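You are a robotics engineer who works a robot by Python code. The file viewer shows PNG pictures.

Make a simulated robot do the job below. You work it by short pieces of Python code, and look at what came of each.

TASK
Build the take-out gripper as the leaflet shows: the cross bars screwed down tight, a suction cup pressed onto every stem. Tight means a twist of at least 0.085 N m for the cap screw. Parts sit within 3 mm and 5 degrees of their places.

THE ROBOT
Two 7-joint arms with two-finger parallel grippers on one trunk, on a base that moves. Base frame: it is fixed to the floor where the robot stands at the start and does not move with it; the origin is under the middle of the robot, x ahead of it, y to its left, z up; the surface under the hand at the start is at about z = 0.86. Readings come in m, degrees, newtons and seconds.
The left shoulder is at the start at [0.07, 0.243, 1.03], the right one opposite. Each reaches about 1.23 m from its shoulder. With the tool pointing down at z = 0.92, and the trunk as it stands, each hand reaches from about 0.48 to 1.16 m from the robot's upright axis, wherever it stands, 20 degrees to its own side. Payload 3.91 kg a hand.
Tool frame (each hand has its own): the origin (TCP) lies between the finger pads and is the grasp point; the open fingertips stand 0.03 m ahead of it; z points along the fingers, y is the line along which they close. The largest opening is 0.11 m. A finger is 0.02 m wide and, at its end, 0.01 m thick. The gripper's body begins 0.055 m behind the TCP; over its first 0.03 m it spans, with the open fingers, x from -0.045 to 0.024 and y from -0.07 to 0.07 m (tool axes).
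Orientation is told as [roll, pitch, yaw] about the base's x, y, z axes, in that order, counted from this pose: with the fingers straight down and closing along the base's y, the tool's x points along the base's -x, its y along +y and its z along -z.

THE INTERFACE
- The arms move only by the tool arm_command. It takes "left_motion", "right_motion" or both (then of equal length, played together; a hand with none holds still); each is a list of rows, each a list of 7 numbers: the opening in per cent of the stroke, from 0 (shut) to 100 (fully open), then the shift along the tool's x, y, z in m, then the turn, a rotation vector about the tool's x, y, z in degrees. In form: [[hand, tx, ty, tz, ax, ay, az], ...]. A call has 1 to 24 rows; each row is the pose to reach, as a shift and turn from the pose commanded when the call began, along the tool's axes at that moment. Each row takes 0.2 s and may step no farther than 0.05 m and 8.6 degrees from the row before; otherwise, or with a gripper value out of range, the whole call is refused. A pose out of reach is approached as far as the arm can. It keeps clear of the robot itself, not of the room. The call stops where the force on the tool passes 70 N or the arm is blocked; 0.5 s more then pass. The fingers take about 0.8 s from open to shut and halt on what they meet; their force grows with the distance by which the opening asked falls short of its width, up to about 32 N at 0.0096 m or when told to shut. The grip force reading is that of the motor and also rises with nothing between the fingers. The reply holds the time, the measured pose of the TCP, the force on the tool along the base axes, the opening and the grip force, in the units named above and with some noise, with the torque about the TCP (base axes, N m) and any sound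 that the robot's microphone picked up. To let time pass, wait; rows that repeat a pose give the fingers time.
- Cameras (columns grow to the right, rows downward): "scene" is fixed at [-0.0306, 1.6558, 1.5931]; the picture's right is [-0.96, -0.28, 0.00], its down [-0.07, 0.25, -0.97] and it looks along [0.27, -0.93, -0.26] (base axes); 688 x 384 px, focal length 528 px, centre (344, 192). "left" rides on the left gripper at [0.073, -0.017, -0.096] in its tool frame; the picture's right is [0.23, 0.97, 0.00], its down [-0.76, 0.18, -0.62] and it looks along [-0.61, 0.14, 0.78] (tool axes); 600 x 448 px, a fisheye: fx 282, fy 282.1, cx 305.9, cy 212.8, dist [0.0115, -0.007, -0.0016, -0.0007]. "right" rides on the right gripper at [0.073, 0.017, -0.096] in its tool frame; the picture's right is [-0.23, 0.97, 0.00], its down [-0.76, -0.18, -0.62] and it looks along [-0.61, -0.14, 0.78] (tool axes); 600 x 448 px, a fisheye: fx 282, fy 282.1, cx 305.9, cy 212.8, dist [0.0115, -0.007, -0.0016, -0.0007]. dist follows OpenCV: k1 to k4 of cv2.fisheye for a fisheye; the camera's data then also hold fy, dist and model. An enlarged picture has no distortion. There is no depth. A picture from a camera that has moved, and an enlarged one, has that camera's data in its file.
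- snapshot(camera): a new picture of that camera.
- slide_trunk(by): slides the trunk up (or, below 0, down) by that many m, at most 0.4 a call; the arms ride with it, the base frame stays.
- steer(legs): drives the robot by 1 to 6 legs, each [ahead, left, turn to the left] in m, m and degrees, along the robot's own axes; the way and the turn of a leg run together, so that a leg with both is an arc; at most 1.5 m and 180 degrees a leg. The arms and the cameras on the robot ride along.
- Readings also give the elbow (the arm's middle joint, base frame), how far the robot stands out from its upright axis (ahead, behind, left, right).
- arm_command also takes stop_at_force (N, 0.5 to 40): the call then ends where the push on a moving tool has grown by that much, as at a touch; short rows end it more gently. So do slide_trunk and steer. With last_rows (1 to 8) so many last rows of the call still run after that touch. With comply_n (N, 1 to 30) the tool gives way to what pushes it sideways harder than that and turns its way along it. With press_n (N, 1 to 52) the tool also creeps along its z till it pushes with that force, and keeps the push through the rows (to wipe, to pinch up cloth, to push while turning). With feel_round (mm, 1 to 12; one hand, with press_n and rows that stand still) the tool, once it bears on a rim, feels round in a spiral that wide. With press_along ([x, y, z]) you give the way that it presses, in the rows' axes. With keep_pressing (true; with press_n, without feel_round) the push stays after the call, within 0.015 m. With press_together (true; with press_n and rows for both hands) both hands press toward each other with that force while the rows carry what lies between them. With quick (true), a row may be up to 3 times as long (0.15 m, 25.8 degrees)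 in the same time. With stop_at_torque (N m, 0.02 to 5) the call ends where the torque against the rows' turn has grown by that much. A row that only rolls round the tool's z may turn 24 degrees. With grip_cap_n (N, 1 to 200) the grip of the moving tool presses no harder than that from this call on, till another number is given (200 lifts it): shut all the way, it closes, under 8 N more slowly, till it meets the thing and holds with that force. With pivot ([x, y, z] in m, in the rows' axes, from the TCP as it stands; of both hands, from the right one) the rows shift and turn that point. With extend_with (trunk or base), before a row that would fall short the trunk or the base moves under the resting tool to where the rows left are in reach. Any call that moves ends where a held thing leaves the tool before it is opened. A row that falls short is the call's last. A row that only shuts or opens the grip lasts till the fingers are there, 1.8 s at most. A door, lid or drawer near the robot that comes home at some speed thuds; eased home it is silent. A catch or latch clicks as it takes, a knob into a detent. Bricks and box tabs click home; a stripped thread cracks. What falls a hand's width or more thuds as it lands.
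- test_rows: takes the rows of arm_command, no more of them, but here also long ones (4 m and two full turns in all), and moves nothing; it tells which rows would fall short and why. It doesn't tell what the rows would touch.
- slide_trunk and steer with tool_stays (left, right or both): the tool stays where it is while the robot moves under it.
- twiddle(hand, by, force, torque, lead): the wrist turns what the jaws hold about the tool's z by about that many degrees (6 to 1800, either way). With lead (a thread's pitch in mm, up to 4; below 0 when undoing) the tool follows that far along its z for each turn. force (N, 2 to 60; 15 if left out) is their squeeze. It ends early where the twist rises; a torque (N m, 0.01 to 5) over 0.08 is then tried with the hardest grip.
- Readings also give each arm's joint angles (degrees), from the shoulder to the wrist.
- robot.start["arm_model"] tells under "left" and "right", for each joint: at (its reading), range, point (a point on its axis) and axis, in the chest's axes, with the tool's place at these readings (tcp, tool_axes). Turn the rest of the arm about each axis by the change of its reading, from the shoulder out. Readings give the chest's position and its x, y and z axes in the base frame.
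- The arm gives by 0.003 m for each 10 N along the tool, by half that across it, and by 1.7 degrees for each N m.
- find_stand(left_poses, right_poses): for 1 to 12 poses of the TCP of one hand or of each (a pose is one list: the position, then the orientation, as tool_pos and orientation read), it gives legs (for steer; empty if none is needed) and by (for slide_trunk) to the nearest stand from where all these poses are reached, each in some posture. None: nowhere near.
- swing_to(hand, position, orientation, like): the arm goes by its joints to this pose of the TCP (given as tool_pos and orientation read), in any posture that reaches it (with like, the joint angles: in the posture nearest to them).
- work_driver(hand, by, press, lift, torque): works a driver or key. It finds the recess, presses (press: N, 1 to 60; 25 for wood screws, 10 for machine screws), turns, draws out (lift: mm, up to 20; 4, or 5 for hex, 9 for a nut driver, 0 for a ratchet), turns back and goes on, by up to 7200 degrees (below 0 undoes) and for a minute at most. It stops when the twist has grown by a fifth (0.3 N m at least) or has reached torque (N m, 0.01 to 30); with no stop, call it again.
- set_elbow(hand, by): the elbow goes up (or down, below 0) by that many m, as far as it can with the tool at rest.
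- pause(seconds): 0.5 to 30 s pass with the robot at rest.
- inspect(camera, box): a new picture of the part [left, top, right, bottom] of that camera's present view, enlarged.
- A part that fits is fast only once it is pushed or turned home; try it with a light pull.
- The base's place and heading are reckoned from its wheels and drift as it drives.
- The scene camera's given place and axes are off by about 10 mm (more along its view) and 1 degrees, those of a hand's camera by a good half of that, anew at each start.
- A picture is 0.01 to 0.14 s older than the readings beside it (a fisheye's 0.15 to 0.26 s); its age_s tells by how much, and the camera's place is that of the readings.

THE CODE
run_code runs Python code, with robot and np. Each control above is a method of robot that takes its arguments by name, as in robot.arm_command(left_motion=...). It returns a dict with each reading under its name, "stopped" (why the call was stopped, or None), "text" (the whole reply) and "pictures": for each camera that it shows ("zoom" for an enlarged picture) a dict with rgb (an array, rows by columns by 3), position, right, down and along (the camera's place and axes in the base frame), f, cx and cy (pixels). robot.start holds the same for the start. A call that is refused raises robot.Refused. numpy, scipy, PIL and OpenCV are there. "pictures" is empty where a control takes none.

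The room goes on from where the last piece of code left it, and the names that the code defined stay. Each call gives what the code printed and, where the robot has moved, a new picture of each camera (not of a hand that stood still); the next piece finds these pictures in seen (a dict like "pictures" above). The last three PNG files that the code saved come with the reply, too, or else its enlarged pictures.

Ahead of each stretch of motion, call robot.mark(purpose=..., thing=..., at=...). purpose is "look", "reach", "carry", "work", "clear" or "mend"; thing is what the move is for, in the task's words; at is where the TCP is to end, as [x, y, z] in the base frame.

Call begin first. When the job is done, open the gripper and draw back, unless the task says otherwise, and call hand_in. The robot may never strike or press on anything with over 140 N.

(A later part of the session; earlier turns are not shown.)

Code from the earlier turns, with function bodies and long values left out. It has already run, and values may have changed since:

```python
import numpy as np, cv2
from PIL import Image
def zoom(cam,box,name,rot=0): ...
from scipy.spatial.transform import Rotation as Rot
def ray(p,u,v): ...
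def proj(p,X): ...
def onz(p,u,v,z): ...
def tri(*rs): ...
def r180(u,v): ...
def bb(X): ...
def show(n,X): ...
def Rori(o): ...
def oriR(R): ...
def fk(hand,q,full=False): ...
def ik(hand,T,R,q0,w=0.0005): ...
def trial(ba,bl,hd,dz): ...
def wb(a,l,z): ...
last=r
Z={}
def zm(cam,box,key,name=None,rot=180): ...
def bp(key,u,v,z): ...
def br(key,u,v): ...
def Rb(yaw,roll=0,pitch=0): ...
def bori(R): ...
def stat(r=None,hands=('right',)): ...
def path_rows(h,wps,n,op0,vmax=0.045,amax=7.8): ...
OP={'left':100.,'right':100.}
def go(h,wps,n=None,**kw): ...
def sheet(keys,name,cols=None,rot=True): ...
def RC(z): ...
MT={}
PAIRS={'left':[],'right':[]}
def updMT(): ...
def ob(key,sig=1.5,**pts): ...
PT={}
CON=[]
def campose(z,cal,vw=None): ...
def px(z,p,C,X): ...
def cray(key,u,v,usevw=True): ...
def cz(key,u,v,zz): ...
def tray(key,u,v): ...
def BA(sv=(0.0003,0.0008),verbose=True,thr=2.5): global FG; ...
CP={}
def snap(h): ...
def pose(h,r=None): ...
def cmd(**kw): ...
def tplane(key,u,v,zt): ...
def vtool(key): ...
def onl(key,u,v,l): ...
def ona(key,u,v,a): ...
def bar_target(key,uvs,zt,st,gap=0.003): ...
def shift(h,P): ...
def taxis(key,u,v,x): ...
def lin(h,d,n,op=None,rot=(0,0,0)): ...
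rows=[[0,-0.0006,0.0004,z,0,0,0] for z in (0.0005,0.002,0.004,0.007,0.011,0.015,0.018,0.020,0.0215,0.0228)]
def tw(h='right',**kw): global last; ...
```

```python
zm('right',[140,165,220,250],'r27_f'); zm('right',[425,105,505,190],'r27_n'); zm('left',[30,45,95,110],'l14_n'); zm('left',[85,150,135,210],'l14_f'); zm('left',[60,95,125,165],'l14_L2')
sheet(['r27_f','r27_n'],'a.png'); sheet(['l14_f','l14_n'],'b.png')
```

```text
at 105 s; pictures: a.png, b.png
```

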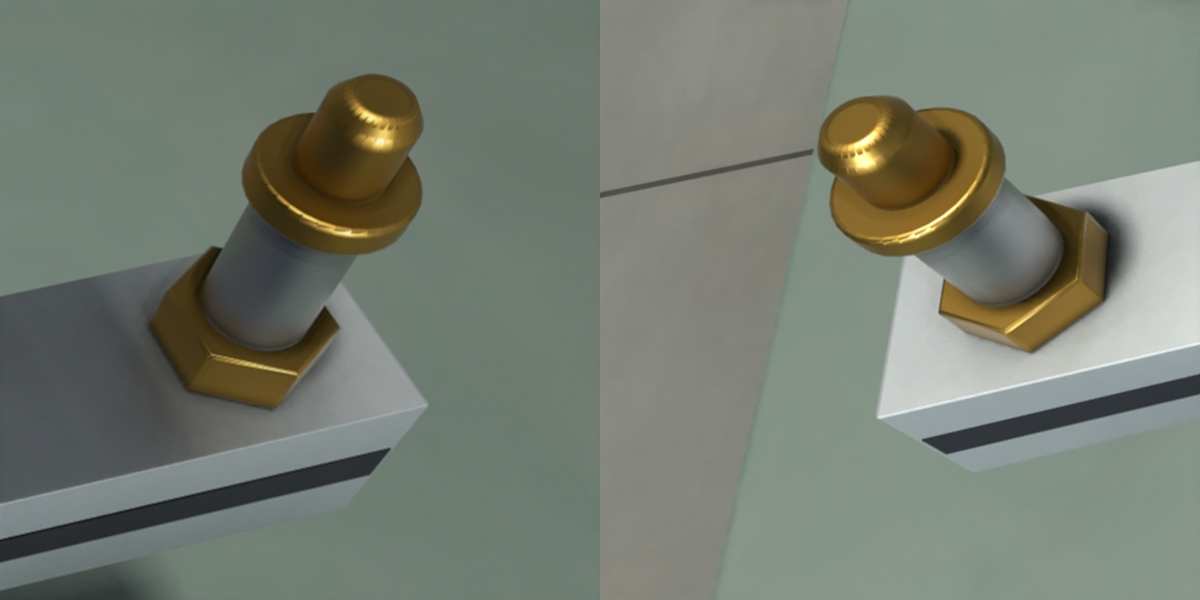

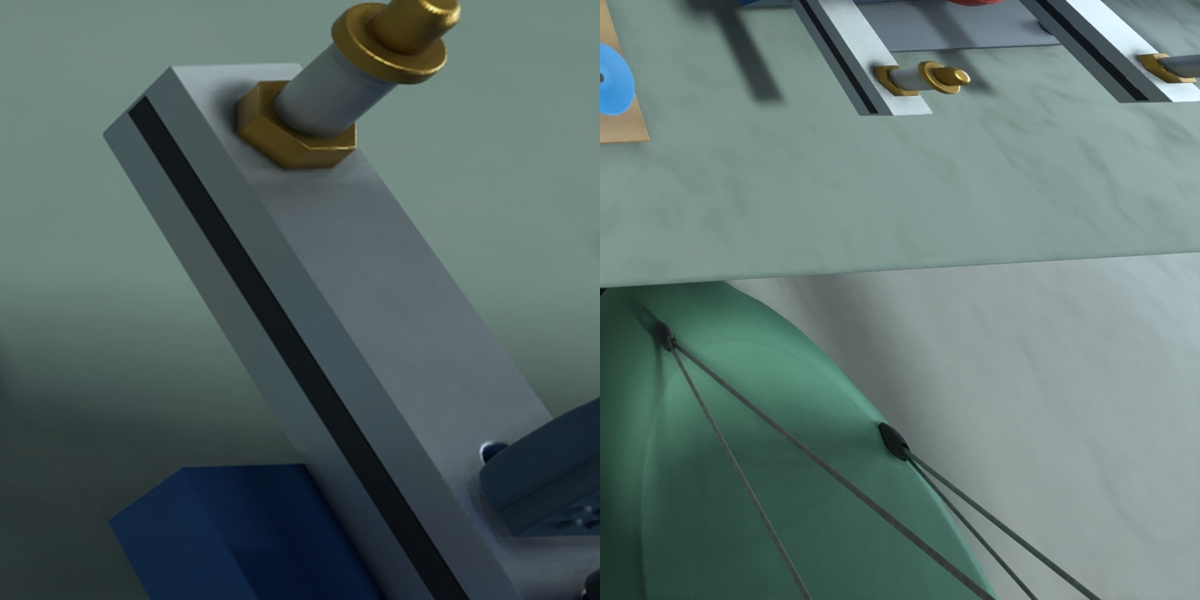

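```python
ob('r27_f',2,tLf=(382,97),cLfR=(427,405)); ob('r27_n',2,tLn=(252,122),cLnR=(277,417))
ob('l14_f',2,cLfR=(301,63),pk2=(186,467)); ob('l14_n',1,tLn=(363,77),cLnR=(333,113))
ob('l14_L',2.5,bLn=(427,328),pk1=(142,455),X27=(365,138)); ob('r27_s',2,X27=(261,289))
ob('l8_M',2,tLn=(334,548)); ob('l7_M',2,tLn=(338,550)); ob('l6_M',2,tLn=(336,548))
CON.append(lambda p: np.r_[(p['tLn'][:2]+p['tLf'][:2]-2*p['bLm'][:2])/0.0006,(p['tLn'][2]-p['tLf'][2])/0.0005,(p['cLnR'][2]+p['cLfR'][2]-2*p['bLm'][2])/0.0005] if 'tLf' in p else np.zeros(4))
zm('left',[100,175,135,215],'l14_f2','a.png')
updMT(); BA(sv=(0.0008,0.0012),verbose=False)
p,R=vtool('r27_s'); print(bb(p),bori(R))
for n in ('X27','bLm','tLn','cLnR','cLfR'): print(n,PT[n],'tool',R.T@(wb(*PT[n])-p))
```

```text
rms 0.48 FG [ 9.7278  0.9282 29.9621]
left dt(tool mm) [-4.89  3.54  9.65] dr [-0.27 -0.12 -0.  ] sd [0.2  0.68 0.88] [0.12 0.06 0.05]
right dt(tool mm) [ 2.15 -2.96 -6.44] dr [0.55 0.35 0.32] sd [0.21 0.7  0.92] [0.13 0.07 0.06]
[ 0.6587 -0.0135  0.9827] [ 0.089   0.1335 89.409 ]
X27 [ 0.6581 -0.0142  0.9588] tool [0.0006 0.0005 0.0239]
bLm [ 0.6577 -0.0143  0.9501] tool [0.0007 0.001  0.0326]
tLn [ 0.5775 -0.0141  0.9848] tool [ 0.0015  0.0812 -0.002 ]
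cLnR [ 0.5631 -0.0252  0.9499] tool [0.0126 0.0954 0.033 ]
cLfR [ 0.7518 -0.0252  0.9501] tool [ 0.0106 -0.0932  0.0324]
at 105 s; pictures: a.png
```

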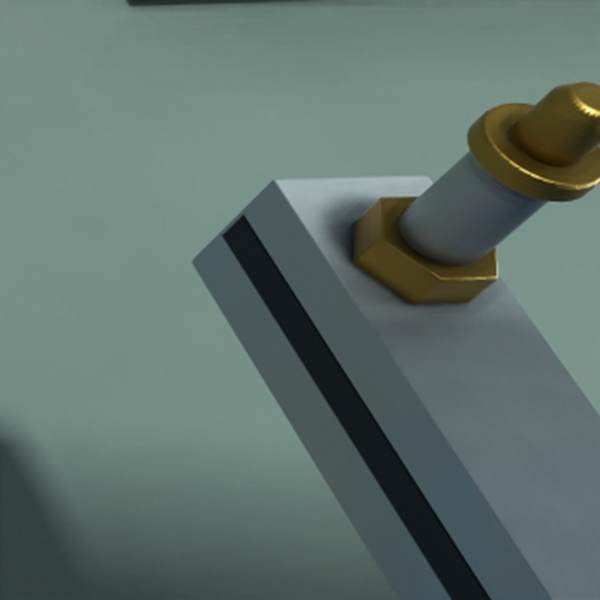

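```python
r=tw(by=1200,lead=0.5,torque=0.15)
zm('right',[255,128,355,228],'r28_s'); zm('left',[70,110,110,150],'l15_L'); sheet(['r28_s','l15_L'],'a.png')
```

```text
right pos [ 0.658  -0.0161  0.9807] ori [ 0.1  0.3 78.6] F [ 0.7  0.9 -0.5] T [-0.    0.01 -0.03] w 0.0156 gf 0.1 q [138.8, -2.5, -125.0, 101.2, -38.7, 56.9, 173.2] elb [ 0.49 -0.43  1.43]
t 171.5 stopped: None
  > fingers rolled: 1090.0
  > strokes: 7
right campose->tool [ 0.6581 -0.0145  0.981 ] [-0.07  0.2  78.58]
at 172 s; pictures: scene, right, a.png
```

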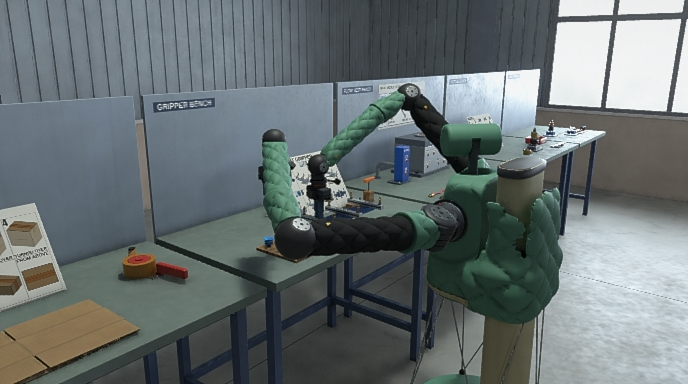

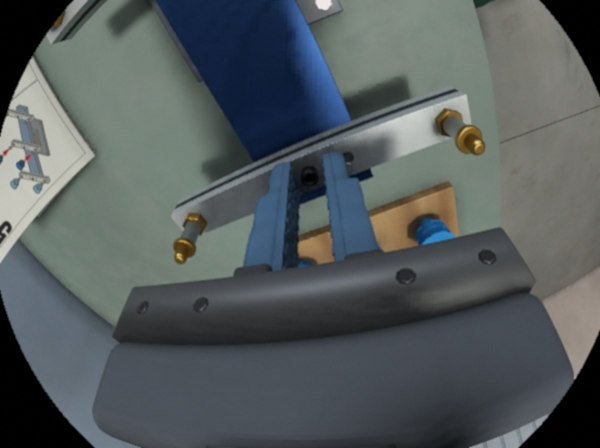

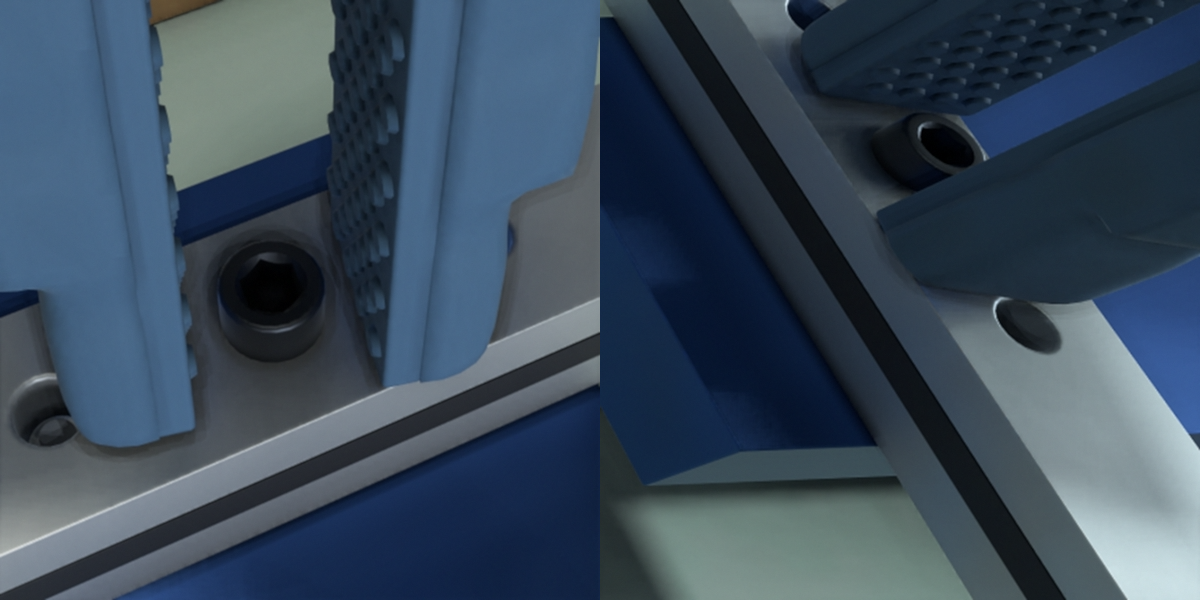

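```python
print(last['text']); print([k for k in last if not k.startswith(('left','right'))])
ob('l15_L',2.5,bLn=(427,326),pk1=(141,451),X28=(347,146)); ob('r28_s',2,X28=(271,285),bLn=(45,413))
zm('right',[150,190,230,275],'r28_f'); zm('right',[420,85,500,170],'r28_n'); sheet(['r28_f','r28_n'],'a.png')
zm('left',[82,122,102,142],'l15_z','b.png')
```

```text
time_s: 171.5
left_tool_pos: [0.6825, -0.0228, 1.1113]
left_orientation: [0.1, -0.1, -37.6]
left_ft_force: [0.3, 0.4, -0.9]
left_mean force: [-0.32, 0.14, -0.01]
left_wrist_torque: [0.01, 0.02, -0.01]
left_width: 0.0612
left_gripper_force: 0.0
left_joint angles: [115.3, 75.4, -86.6, 114.2, -72.4, 112.1, -153.0]
left_elbow: [0.4411, 0.3716, 1.1098]
right_tool_pos: [0.6008, -0.2688, 0.9807]
right_orientation: [0.1, 0.3, 55.9]
right_ft_force: [1.0, 0.6, -0.5]
right_mean force: [0.16, 0.65, -0.09]
right_wrist_torque: [0.0, 0.01, -0.03]
right_width: 0.0156
right_gripper_force: 0.1
right_joint angles: [138.8, -2.5, -125.0, 101.2, -38.7, 56.9, 173.2]
right_elbow: [0.2881, -0.5825, 1.426]
trunk travel left (down, up): [-0.477, 0.463]
robot x, y, heading: [-0.0515, -0.2433, -22.1]
stands out: [0.673, 0.27, 0.847, 0.314]
chest position: [-0.0398, -0.2393, 1.031]
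chest axes: [[0.9261, -0.3773, -0.0077], [0.3772, 0.9261, -0.0052], [0.0091, 0.0019, 1.0]]
fingers rolled: 1090.0
strokes: 7
['stopped', 'text', 'time_s', 'trunk travel left (down, up)', 'robot x, y, heading', 'stands out', 'chest position', 'chest axes', 'fingers rolled', 'strokes', 'pictures']
at 172 s; pictures: a.png, b.png
```

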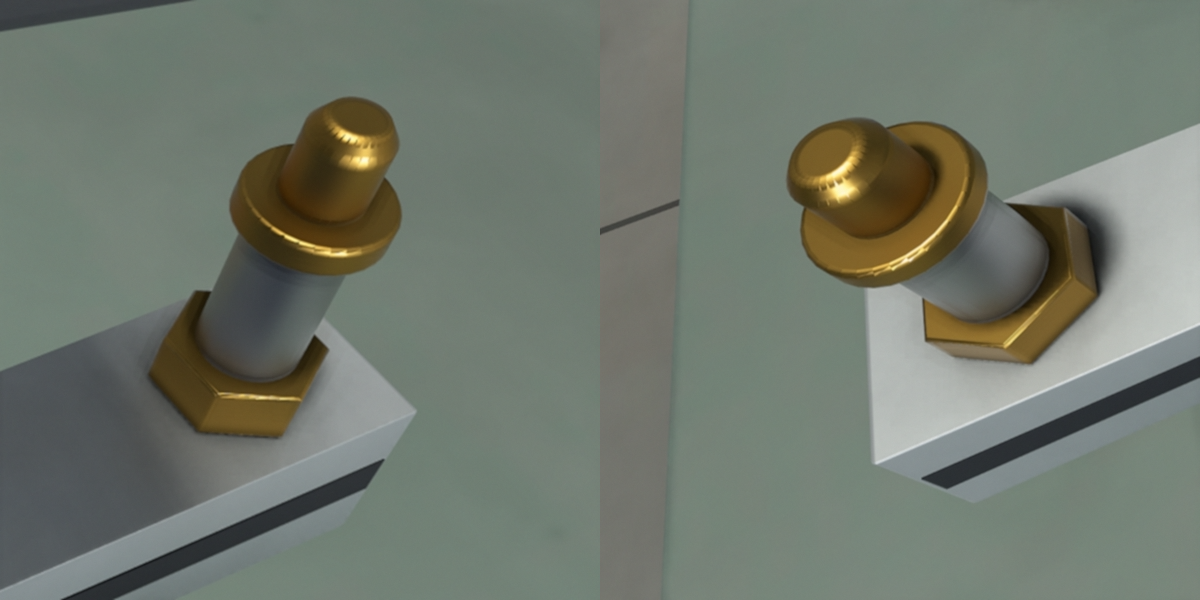

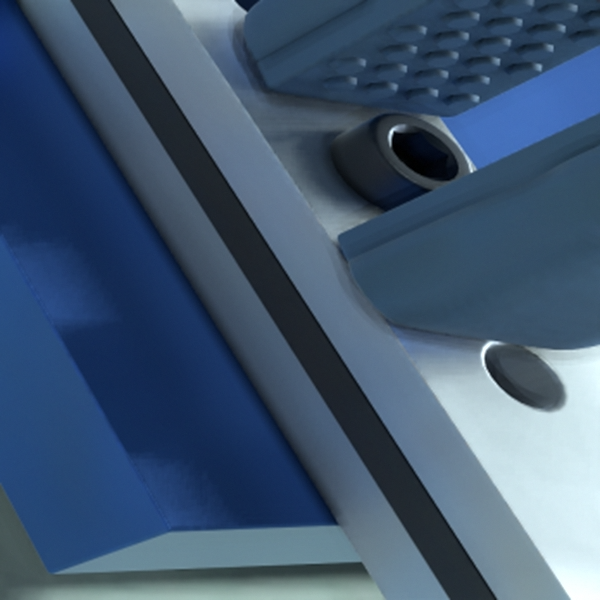

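```python
ob('r28_f',2,tLf=(358,118),cLfR=(416,411)); ob('r28_n',2,tLn=(223,150),cLnR=(274,464)); ob('l14_f2',3,tLf=(593,95),cLfR=(430,176))
updMT(); BA(sv=(0.0008,0.0012),verbose=False)
p,R=vtool('r28_s'); print(bb(p),bori(R))
for n in ('X28','X27','bLm','tLn','tLf'): print(n,PT[n],'tool',R.T@(wb(*PT[n])-p))
print('head bottom, right cam',taxis('r28_s',272,363,(R.T@(wb(*PT['X28'])-p))[0]+0.005))
```

```text
rms 0.48 FG [ 9.7202  0.9072 29.955 ]
left dt(tool mm) [-4.89  3.54  9.71] dr [-0.28 -0.12 -0.  ] sd [0.19 0.67 0.88] [0.11 0.06 0.05]
right dt(tool mm) [ 2.12 -2.98 -6.34] dr [0.56 0.36 0.33] sd [0.21 0.69 0.9 ] [0.12 0.07 0.05]
[ 0.6576 -0.0141  0.9808] [-0.0094  0.1988 78.5119]
X28 [ 0.6581 -0.0142  0.9558] tool [-0.0001 -0.0005  0.0249]
X27 [ 0.6583 -0.0143  0.9587] tool [-0.     -0.0007  0.022 ]
bLm [ 0.6577 -0.0143  0.95  ] tool [ 0.     -0.0002  0.0308]
tLn [ 0.5776 -0.0143  0.9847] tool [ 0.0161  0.0784 -0.0039]
tLf [ 0.738  -0.014   0.9848] tool [-0.0161 -0.0788 -0.0041]
head bottom, right cam [0.0049 0.0006 0.0301]
at 172 s; pictures: none, as the robot has not moved
```

```python
o=OP['right']
back=[-10,-30,-54,-78,-102,-126,-150,-168]
r=cmd(right_motion=[[o,0,0,0,0,0,a] for a in back])
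r=cmd(right_motion=[[0,0,0,-0.0003,0,0,0],[0,0,0,-0.0003,0,0,0],[0,0,0,-0.0003,0,0,0]],grip_cap_n=200)
zm('right',[255,128,355,228],'r29_s'); zm('left',[70,110,110,150],'l16_L')
r=cmd(right_motion=[[0,0,0,0,0,0,4.0*k] for k in range(1,25)],stop_at_torque=0.15)
zm('right',[255,128,355,228],'r30_s'); zm('left',[70,110,110,150],'l17_L'); sheet(['r29_s','l16_L','r30_s','l17_L'],'a.png',2)
```

```text
right pos [ 0.6583 -0.016   0.9807] ori [   0.    -0.2 -113.1] F [-0.2 -0.3  0.4] T [ 0.01 -0.01  0.01] w 0.0156 gf 0.1 q [115.0, 7.5, -100.1, 101.2, -67.0, 79.3, 23.1] elb [ 0.61 -0.52  1.26]
t 173.7 stopped: None
  > right joints allow a turn about the tool's z of: [180.0, -200.0]
right campose->tool [ 0.6574 -0.0151  0.9805] [  -0.03   -0.19 -113.31]
right pos [ 0.6581 -0.0165  0.9803] ori [   0.    -0.2 -113.1] F [ 2.9 -0.5 -0.2] T [-0.01 -0.04 -0.01] w 0.0085 gf 31.9 q [115.0, 7.5, -100.1, 101.3, -67.1, 79.3, 23.2] elb [ 0.61 -0.52  1.26]
t 175.0 stopped: None
  > right joints allow a turn about the tool's z of: [180.0, -200.0]
right campose->tool [ 0.6574 -0.0156  0.9801] [   0.01   -0.23 -113.31]
right pos [ 0.6587 -0.0158  0.9794] ori [  0.3  -0.1 151. ] F [1.8 1.  0.2] T [ 0.11 -0.02  0.09] w 0.0088 gf 32.0 q [126.8, 4.0, -112.5, 101.0, -54.8, 67.8, 111.9] elb [ 0.56 -0.49  1.35]
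t 183.3 stopped: None
  > right joints allow a turn about the tool's z of: [90.0, -290.0]
right campose->tool [ 0.657  -0.0148  0.9801] [  0.33  -0.12 151.09]
at 183 s; pictures: scene, right, a.png
```

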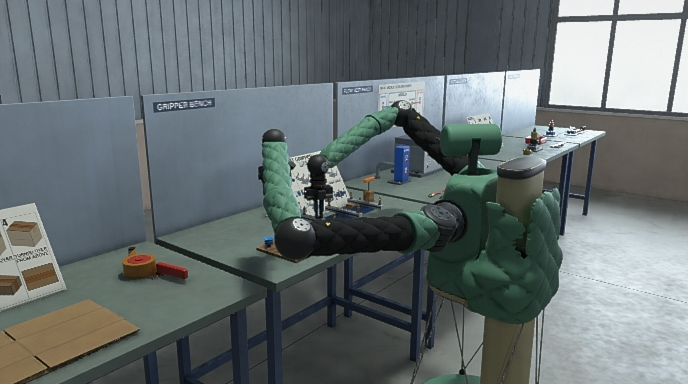

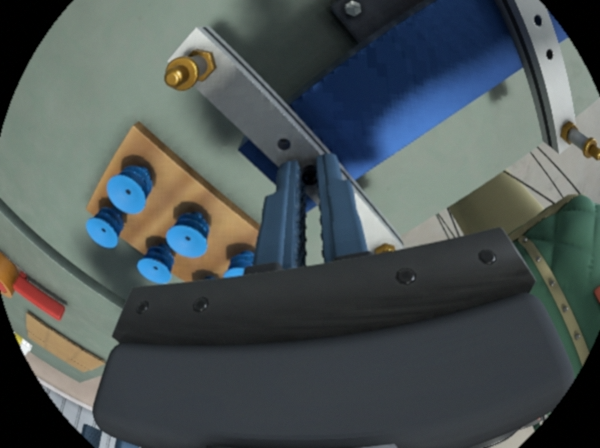

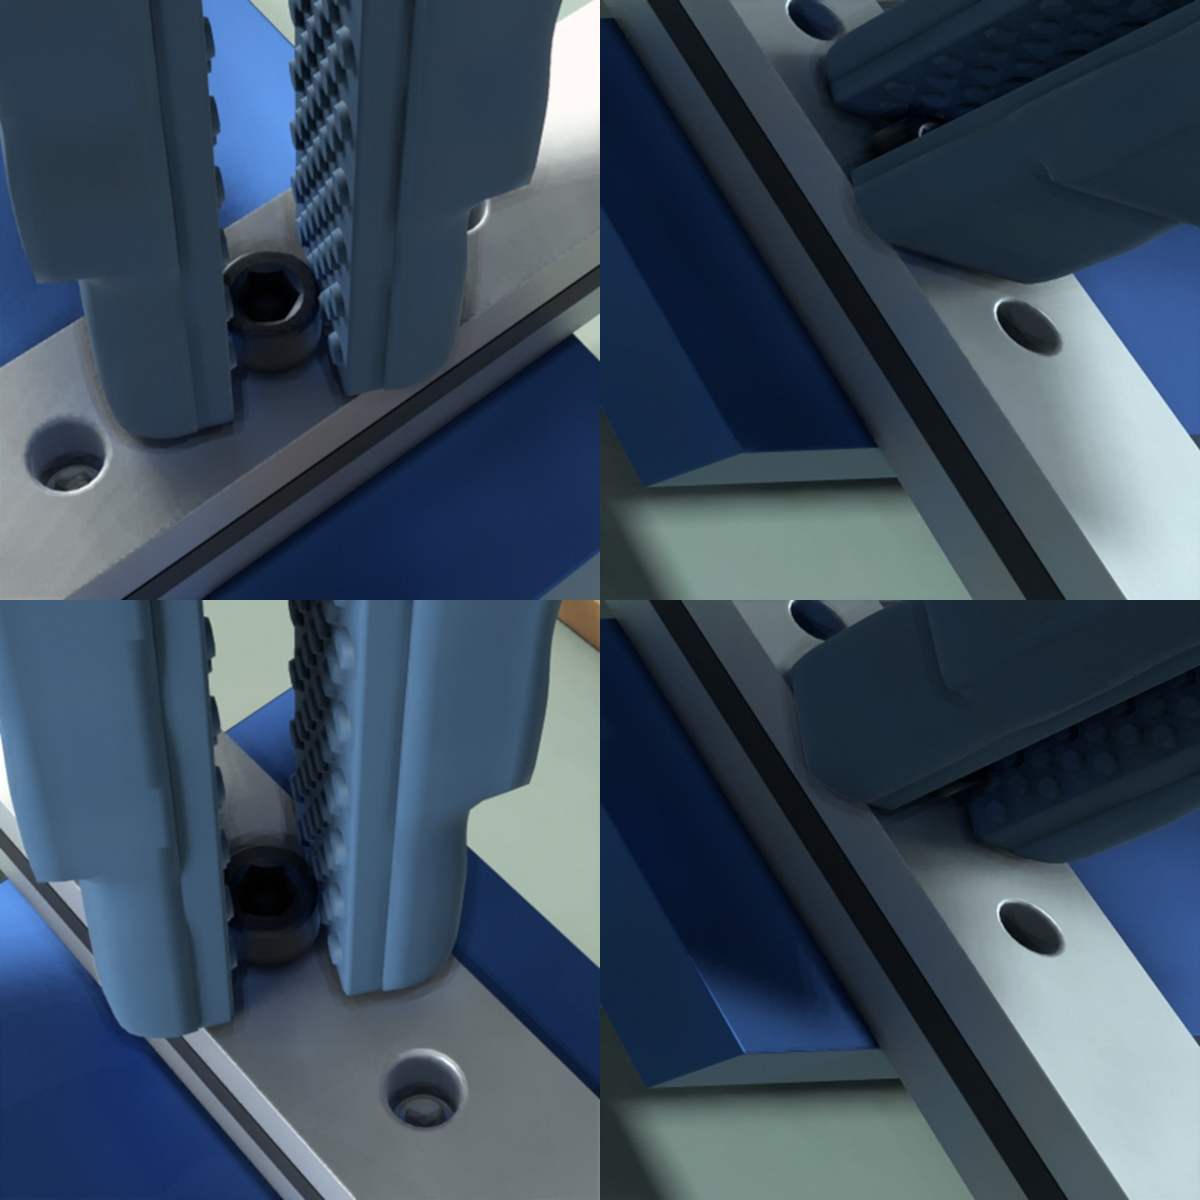

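```python
def crop(key,u,v,s=75,g=0.45,out=450):
    im=Z[key]['rgb'][::-1,::-1][int(v)-s:int(v)+s,int(u)-s:int(u)+s].astype(float)/255
    return cv2.resize((np.clip(im*1.5,0,1)**g*255).astype(np.uint8),(out,out),interpolation=cv2.INTER_CUBIC)
Image.fromarray(np.hstack([crop('r28_s',271,290),crop('r29_s',271,296),crop('r30_s',271,293)])).save('a.png')
for i in range(2):
    r=robot.pause(seconds=0.5); print(r['right_wrist_torque'],r['right_mean force'])
last=r
```

```text
[0.06, -0.09, 0.01] [1.5, 1.03, -0.17]
[-0.03, -0.09, 0.02] [2.58, 0.48, -0.36]
at 184 s; pictures: scene, a.png
```

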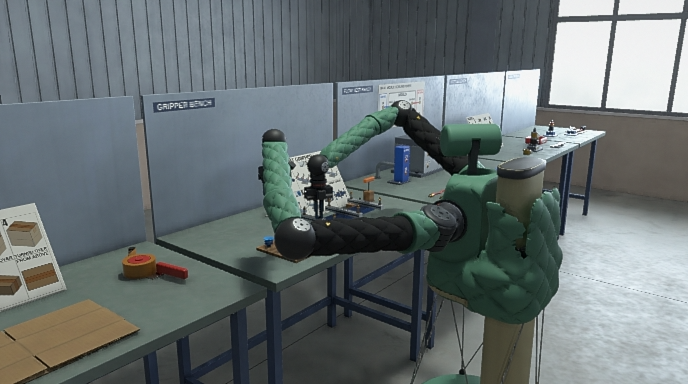

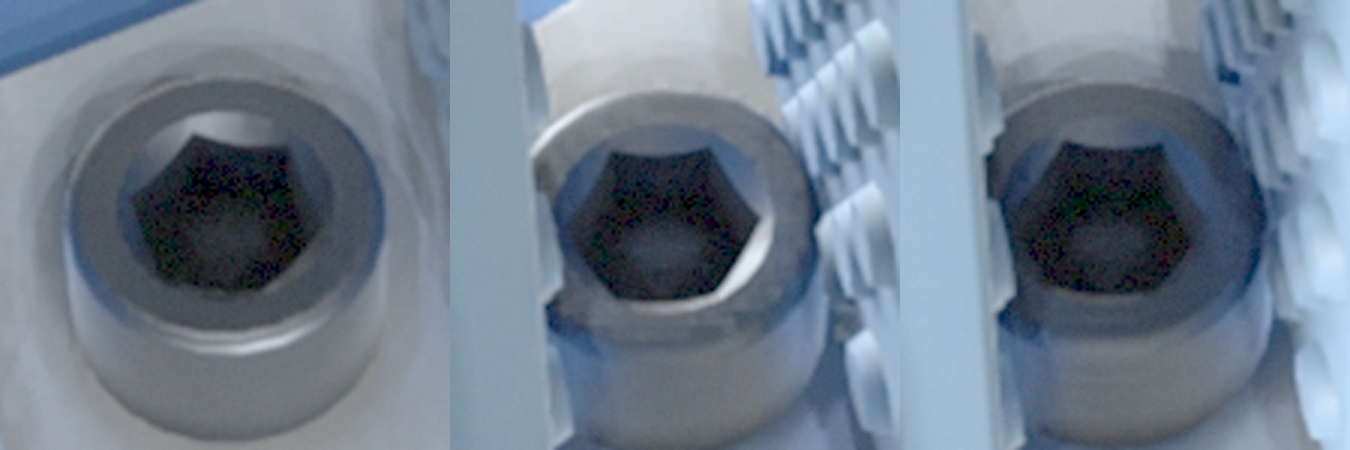

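```python
r=cmd(right_motion=[[0,0,0,0,0,0,3.75*k] for k in range(1,9)],stop_at_torque=0.15)
zm('right',[255,128,355,228],'r31_s')
Image.fromarray(np.hstack([crop('r29_s',271,296),crop('r30_s',271,293),crop('r31_s',271,293)])).save('a.png')
```

```text
right pos [ 0.6586 -0.0159  0.9795] ori [  0.    0.  120.6] F [ 3.6  4.2 -1.2] T [ 0.12 -0.11  0.1 ] w 0.0088 gf 32.0 q [131.8, 1.9, -117.6, 101.4, -49.3, 62.7, 138.8] elb [ 0.53 -0.46  1.38]
t 187.1 stopped: None
  > right joints allow a turn about the tool's z of: [60.0, -320.0]
right campose->tool [ 0.6574 -0.0147  0.9799] [ -0.05   0.06 120.63]
at 187 s; pictures: scene, right, a.png
```

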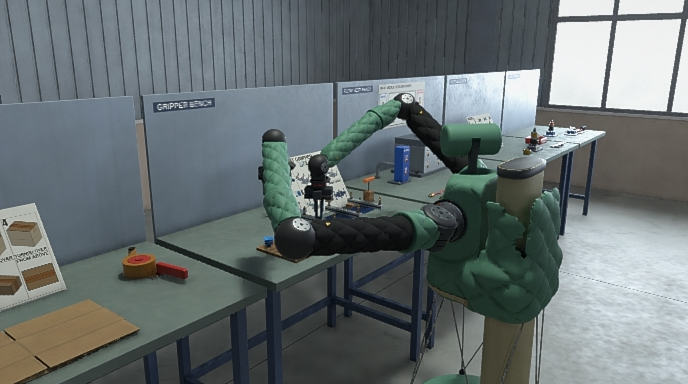

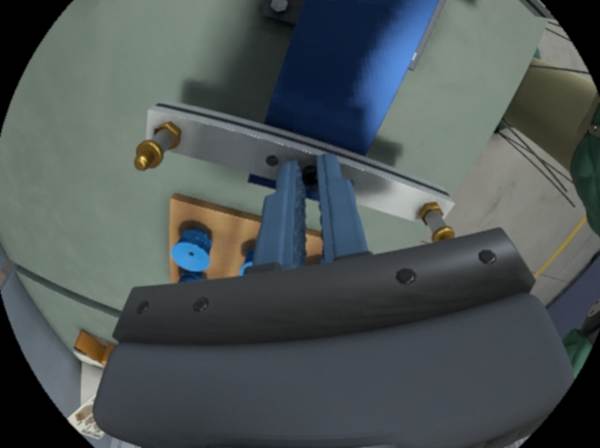

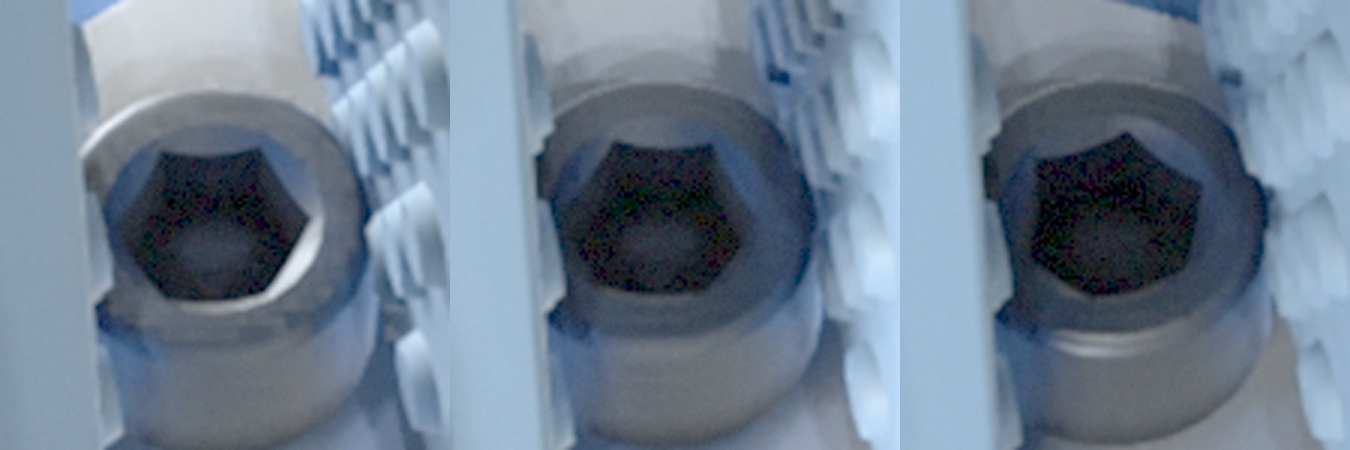

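```python
robot.mark(purpose='clear',thing='cap screw',at=wb(0.658,-0.016,1.005).tolist())
r=cmd(right_motion=[[19,0,0,0,0,0,0]])
s=PT['s2']
robot.mark(purpose='reach',thing='cap screw',at=wb(s[0],s[1],0.92).tolist())
wps=[((0.658,-0.017,1.005),Rb(123),20),((0.665,-0.16,1.035),Rb(168),20),((0.69,-0.39,1.035),Rb(-135),20),((0.80,-0.475,0.995),Rb(-98),20),((s[0],s[1],0.942),Rb(-90),20)]
rows=path_rows('right',wps,None,OP['right']); print(len(rows))
def split_run(h,rows,**kw):
    if len(rows)<=24: return cmd(**{h+'_motion':rows},**kw)
    raise Exception('too long')
t=robot.test_rows(right_motion=rows[:24].tolist())['text']; print(t)
```

```text
right pos [ 0.6585 -0.0153  0.9802] ori [ -0.1   0.1 120.5] F [-0.1 -0.9  0.1] T [-0.01 -0.    0.03] w 0.0206 gf 0.1 q [131.8, 1.8, -117.7, 101.4, -49.3, 62.7, 139.0] elb [ 0.53 -0.46  1.38]
t 188.4 stopped: None
  > right joints allow a turn about the tool's z of: [60.0, -320.0]
right campose->tool [ 0.6555 -0.0135  0.98  ] [ -0.16   0.06 120.35]
23
every row is in reach
at 188 s; pictures: scene, right
```

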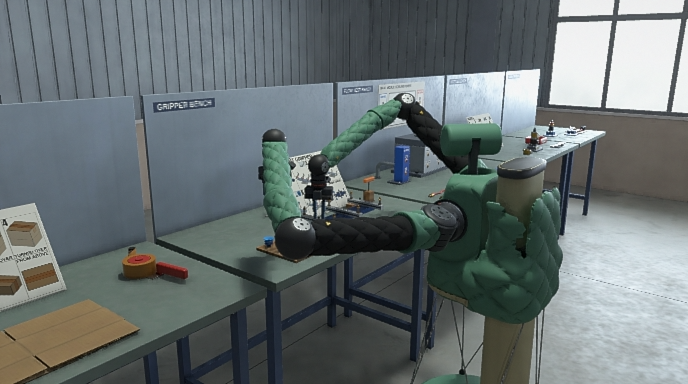

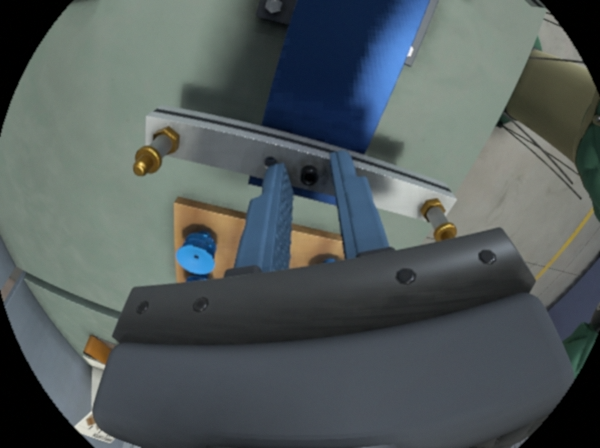

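```python
def snap(h):
    z=robot.snapshot(camera=h)['pictures'][h]
    p0,R0=pose(h,last)
    PAIRS[h].append(((p0,R0),z['position'],RC(z)))
    t,M=MT[h]; R=RC(z)@M.T; p=z['position']-R@t
    CP[h]=((p+p0)/2,Rot.from_matrix([R,R0]).mean().as_matrix())
    print(h,'mean pose',bb(CP[h][0]),bori(CP[h][1]).round(2)); return z
CP['right']=(wb(0.6575,-0.0147,0.980),CP['right'][1])
rows=path_rows('right',wps,None,OP['right'])
r=cmd(right_motion=rows)
zm('right',[258,110,358,210],'r32_s','a.png'); zm('scene',[335,150,385,210],'sc4','b.png')
```

```text
right pos [ 0.8346 -0.4885  0.9434] ori [ -0.7  -0.3 -89.5] F [0.8 0.4 0.2] T [-0.01  0.01 -0.01] w 0.0217 gf 0.1 q [111.8, 47.8, -107.8, 101.6, -76.0, 86.2, -38.9] elb [ 0.49 -0.86  1.17]
t 193.5 stopped: None
  > right joints allow a turn about the tool's z of: [220.0, -130.0]
right mean pose [ 0.8342 -0.4888  0.9429] [ -0.69  -0.26 -89.48]
at 193 s; pictures: scene, right, a.png, b.png
```

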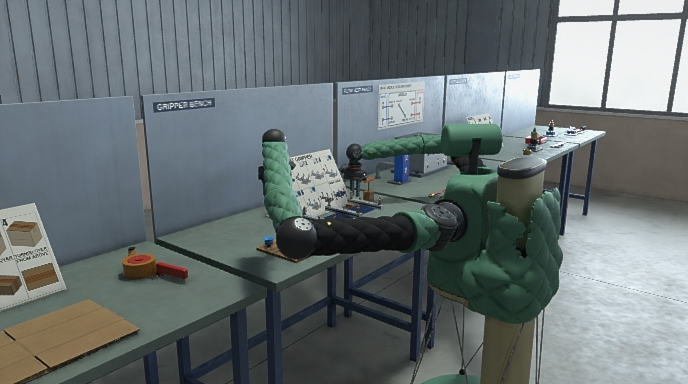

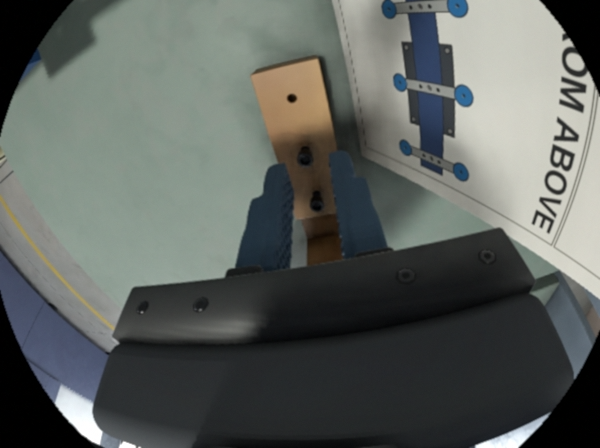

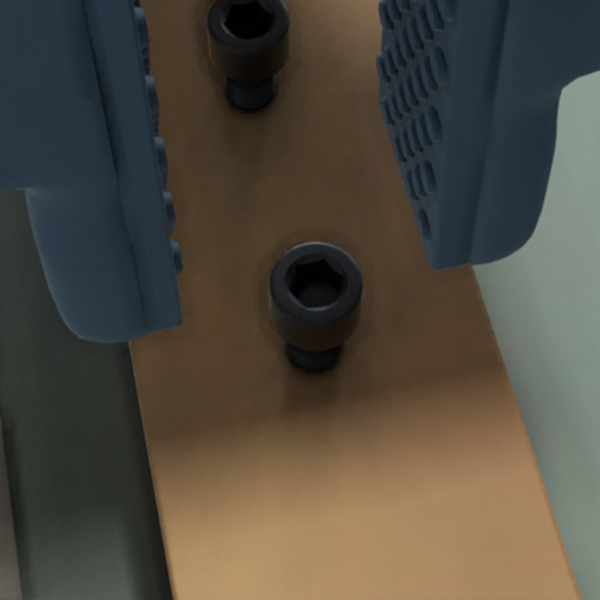

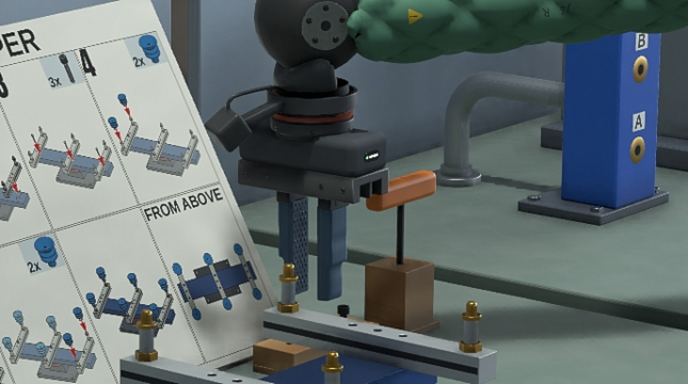

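```python
def tool_hit(key,u,v,zw,h='right'):
    "point on the pixel's ray at world height zw, in tool frame, using the mean pose"
    p,R=pose(h); o,d=tray(key,u,v); ow=p+R@o; dw=R@d; s=(zw-ow[2])/dw[2]; return o+s*d,bb(ow+s*dw)
X,W=tool_hit('r32_s',316,283,0.8957); print(X,W)
r=go('right',[((W[0],W[1],0.932),Rb(-90),20),((W[0],W[1],0.9205),Rb(-90),19)],n=4)
zm('right',[258,128,358,228],'r33_s','a.png'); zm('scene',[345,165,385,205],'sc5','b.png')
```

```text
[-0.0003 -0.0029  0.0472] [ 0.8308 -0.4893  0.8957]
rows 4
right pos [ 0.8317 -0.4892  0.9211] ori [  0.3   0.1 -90. ] F [ 0.6 -0.2  0.3] T [ 0.   -0.01  0.01] w 0.0217 gf 0.0 q [111.2, 48.3, -109.0, 102.9, -77.5, 83.6, -37.9] elb [ 0.49 -0.86  1.16]
t 194.6 stopped: None
  > right joints allow a turn about the tool's z of: [220.0, -130.0]
right mean pose [ 0.8309 -0.4889  0.9213] [  0.24   0.08 -89.98]
at 195 s; pictures: scene, right, a.png, b.png
```

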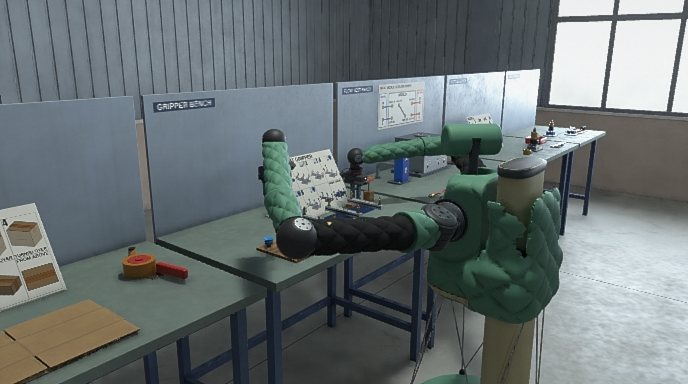

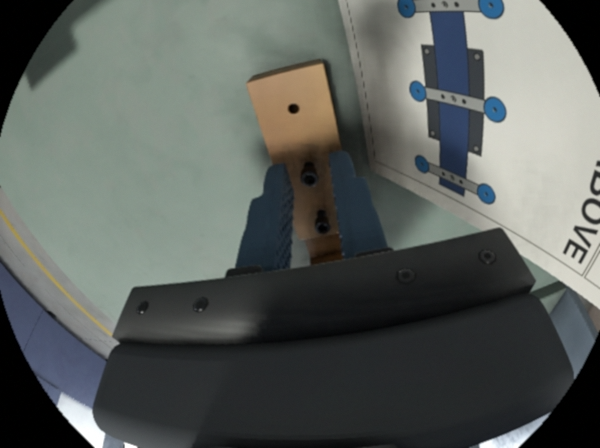

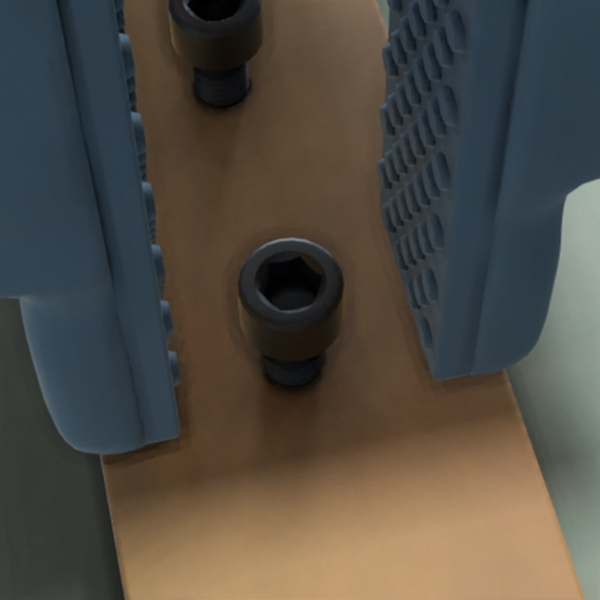

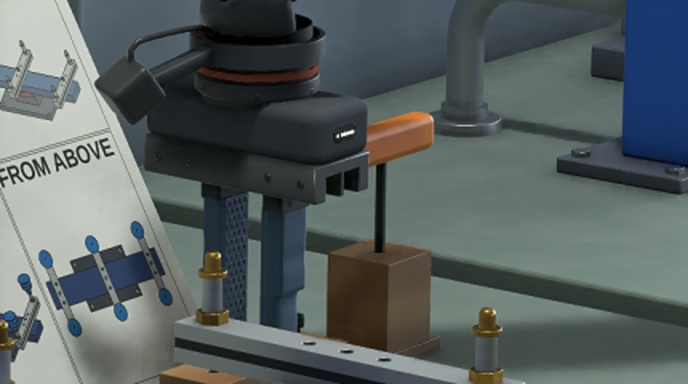

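```python
X,W=tool_hit('r33_s',290.5,284,0.8957); print(X,W)
r=cmd(right_motion=[[10,0,-0.0003,0.0003,0,0,0],[0,0,-0.0004,0.0004,0,0,0],[0,0,-0.0004,0.0004,0,0,0]])
if 0.005<r['right_width']<0.012:
    h=PT['bMm']; p0=bb(pose('right')[0]); R0=pose('right')[1]
    robot.mark(purpose='carry',thing='cap screw',at=wb(h[0],h[1],0.984).tolist())
    wps=[((p0[0],p0[1],0.955),R0,0),((p0[0]-0.012,p0[1]+0.002,0.99),R0,0),((0.71,-0.42,1.035),Rb(-90),0),((0.662,-0.29,1.035),Rb(-90),0),((h[0],h[1],1.012),Rb(-90),0)]
    rows=path_rows('right',wps,None,0); rows=np.r_[rows[:-1],[rows[-1]*0.8+rows[-2]*0.2],rows[-1:],rows[-1:]]
    r=cmd(right_motion=rows)
    zm('right',[255,100,355,200],'r34_s'); zm('left',[18,135,46,172],'l18_M'); sheet(['r34_s','l18_M'],'a.png')
```

```text
[-0.0006 -0.0007  0.0256] [ 0.8303 -0.4895  0.8957]
right pos [ 0.8301 -0.4877  0.9207] ori [  0.3   0.  -90. ] F [ 0.1 -0.6  1.4] T [0.02 0.01 0.02] w 0.0088 gf 32.3 q [111.2, 48.3, -109.0, 103.0, -77.5, 83.7, -37.7] elb [ 0.49 -0.86  1.16]
t 196.0 stopped: None
  > right joints allow a turn about the tool's z of: [220.0, -130.0]
right mean pose [ 0.8296 -0.4877  0.9207] [  0.22   0.01 -90.01]
right pos [ 0.6597 -0.1743  1.0109] ori [  0.2   0.  -90. ] F [ 0.4 -0.2 -0.8] T [-0.03  0.01  0.  ] w 0.0088 gf 31.8 q [118.1, 24.3, -101.0, 113.0, -66.5, 81.3, -5.0] elb [ 0.57 -0.67  1.27]
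t 199.3 stopped: None
  > right joints allow a turn about the tool's z of: [220.0, -170.0]
right mean pose [ 0.6605 -0.1738  1.0117] [  0.18   0.   -89.97]
at 199 s; pictures: scene, right, a.png
```

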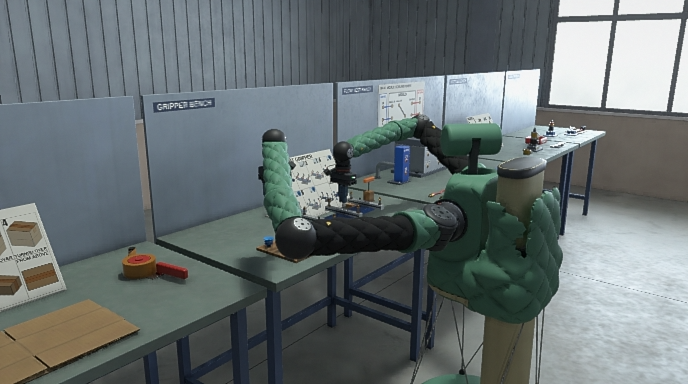

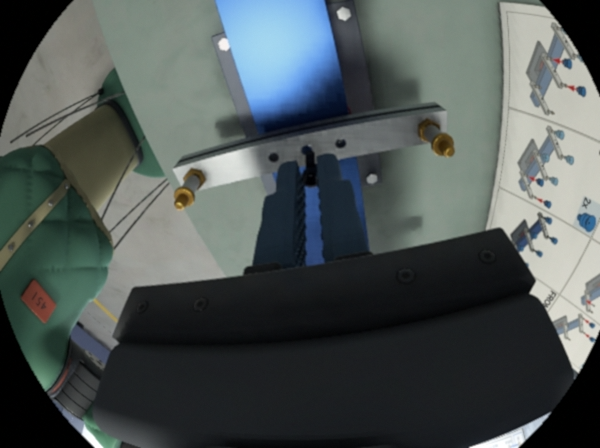

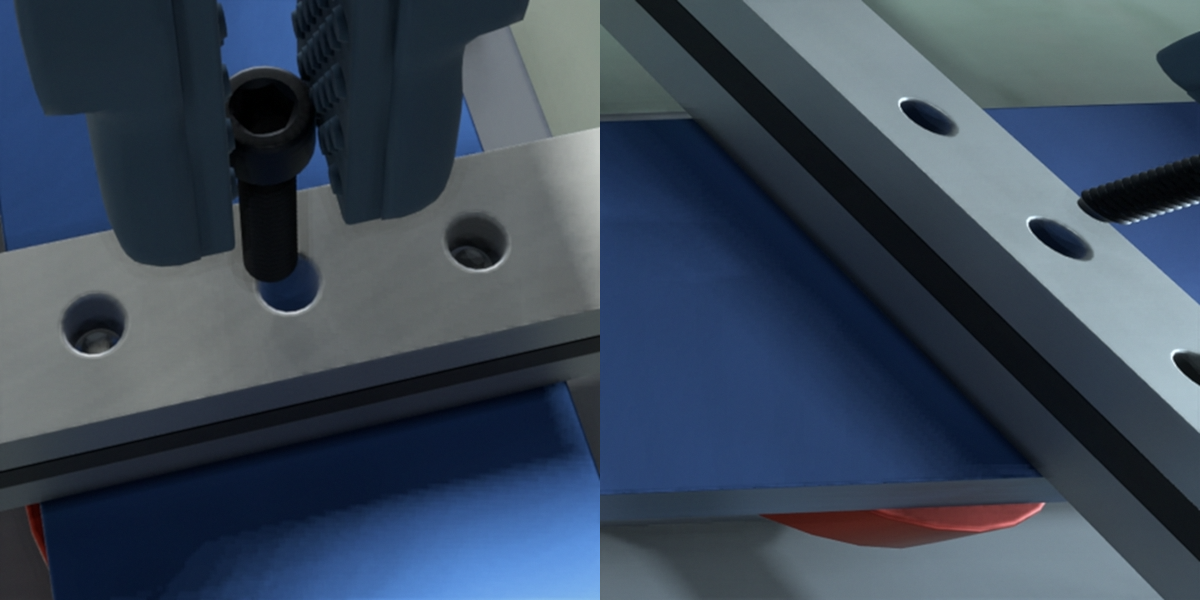

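```python
def hole_in_tool(key,far,mid,near):
    "solve the plane height from the 44 mm spacing and from the mean pose"
    p,R=pose('right'); zt=bb(p)[2]-0.950
    P=np.array([tplane(key,*uv,zt) for uv in (far,mid,near) if uv is not None]); sp=np.linalg.norm(P[0]-P[-1])
    print('zt',zt,'spacing',sp,'mid',P[1] if len(P)==3 else None,'mean',(P[0]+P[-1])/2); return (P[0]+P[-1])/2
H=hole_in_tool('r34_s',(94.5,324),(289,281),(477.5,241))
print('head',tplane('r34_s',270,107,0.025),'tip',tplane('r34_s',270,258,0.055))
print('first screw: head',tplane('r25_s',271,147,0.0242),'tip',tplane('r25_s',276,289,0.0542),'hole',tplane('r25_s',271.5,288,0.055))
```

```text
zt 0.06169335773903639 spacing 0.04412523810639265 mid [-0.0008 -0.0019  0.0617] mean [-0.0007 -0.0019  0.0617]
head [-0.0014 -0.0006  0.025 ] tip [-0.0008  0.0001  0.055 ]
first screw: head [ 0.0003 -0.0004  0.0242] tip [-0.0001 -0.0004  0.0542] hole [-0.0007 -0.      0.055 ]
at 199 s; pictures: none, as the robot has not moved
```

```python
rows=[[0,0.0002,-0.0014,0.0012,0,0,0]]+[[0,0.0002,-0.002,z,0,0,0] for z in (0.003,0.0048,0.0065,0.009,0.013,0.017,0.021,0.024,0.026,0.0275,0.0287)]
r=cmd(right_motion=rows,stop_at_force=6)
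zm('right',[255,128,355,228],'r35_s'); zm('left',[18,135,46,172],'l19_M'); sheet(['r35_s','l19_M'],'a.png')
```

```text
right pos [ 0.6589 -0.1738  0.9851] ori [  0.3   0.  -90. ] F [ 2.4  2.1 -0.4] T [ 0.02 -0.04  0.02] w 0.0088 gf 32.1 q [116.5, 24.3, -101.9, 114.2, -68.7, 79.8, -4.0] elb [ 0.58 -0.67  1.25]
t 202.2 stopped: stopped in row 12 (right hand): the force on the tool changed by as much as was asked; the commanded pose now lies on the row's line, as far along as the tool got
  > right joints allow a turn about the tool's z of: [210.0, -170.0]
  > stopped in row 12 (right hand): the force on the tool changed by as much as was asked; the commanded pose now lies on the row's line, as far along as the tool got
right mean pose [ 0.6596 -0.1742  0.9851] [  0.27  -0.02 -89.97]
at 202 s; pictures: scene, right, a.png
```

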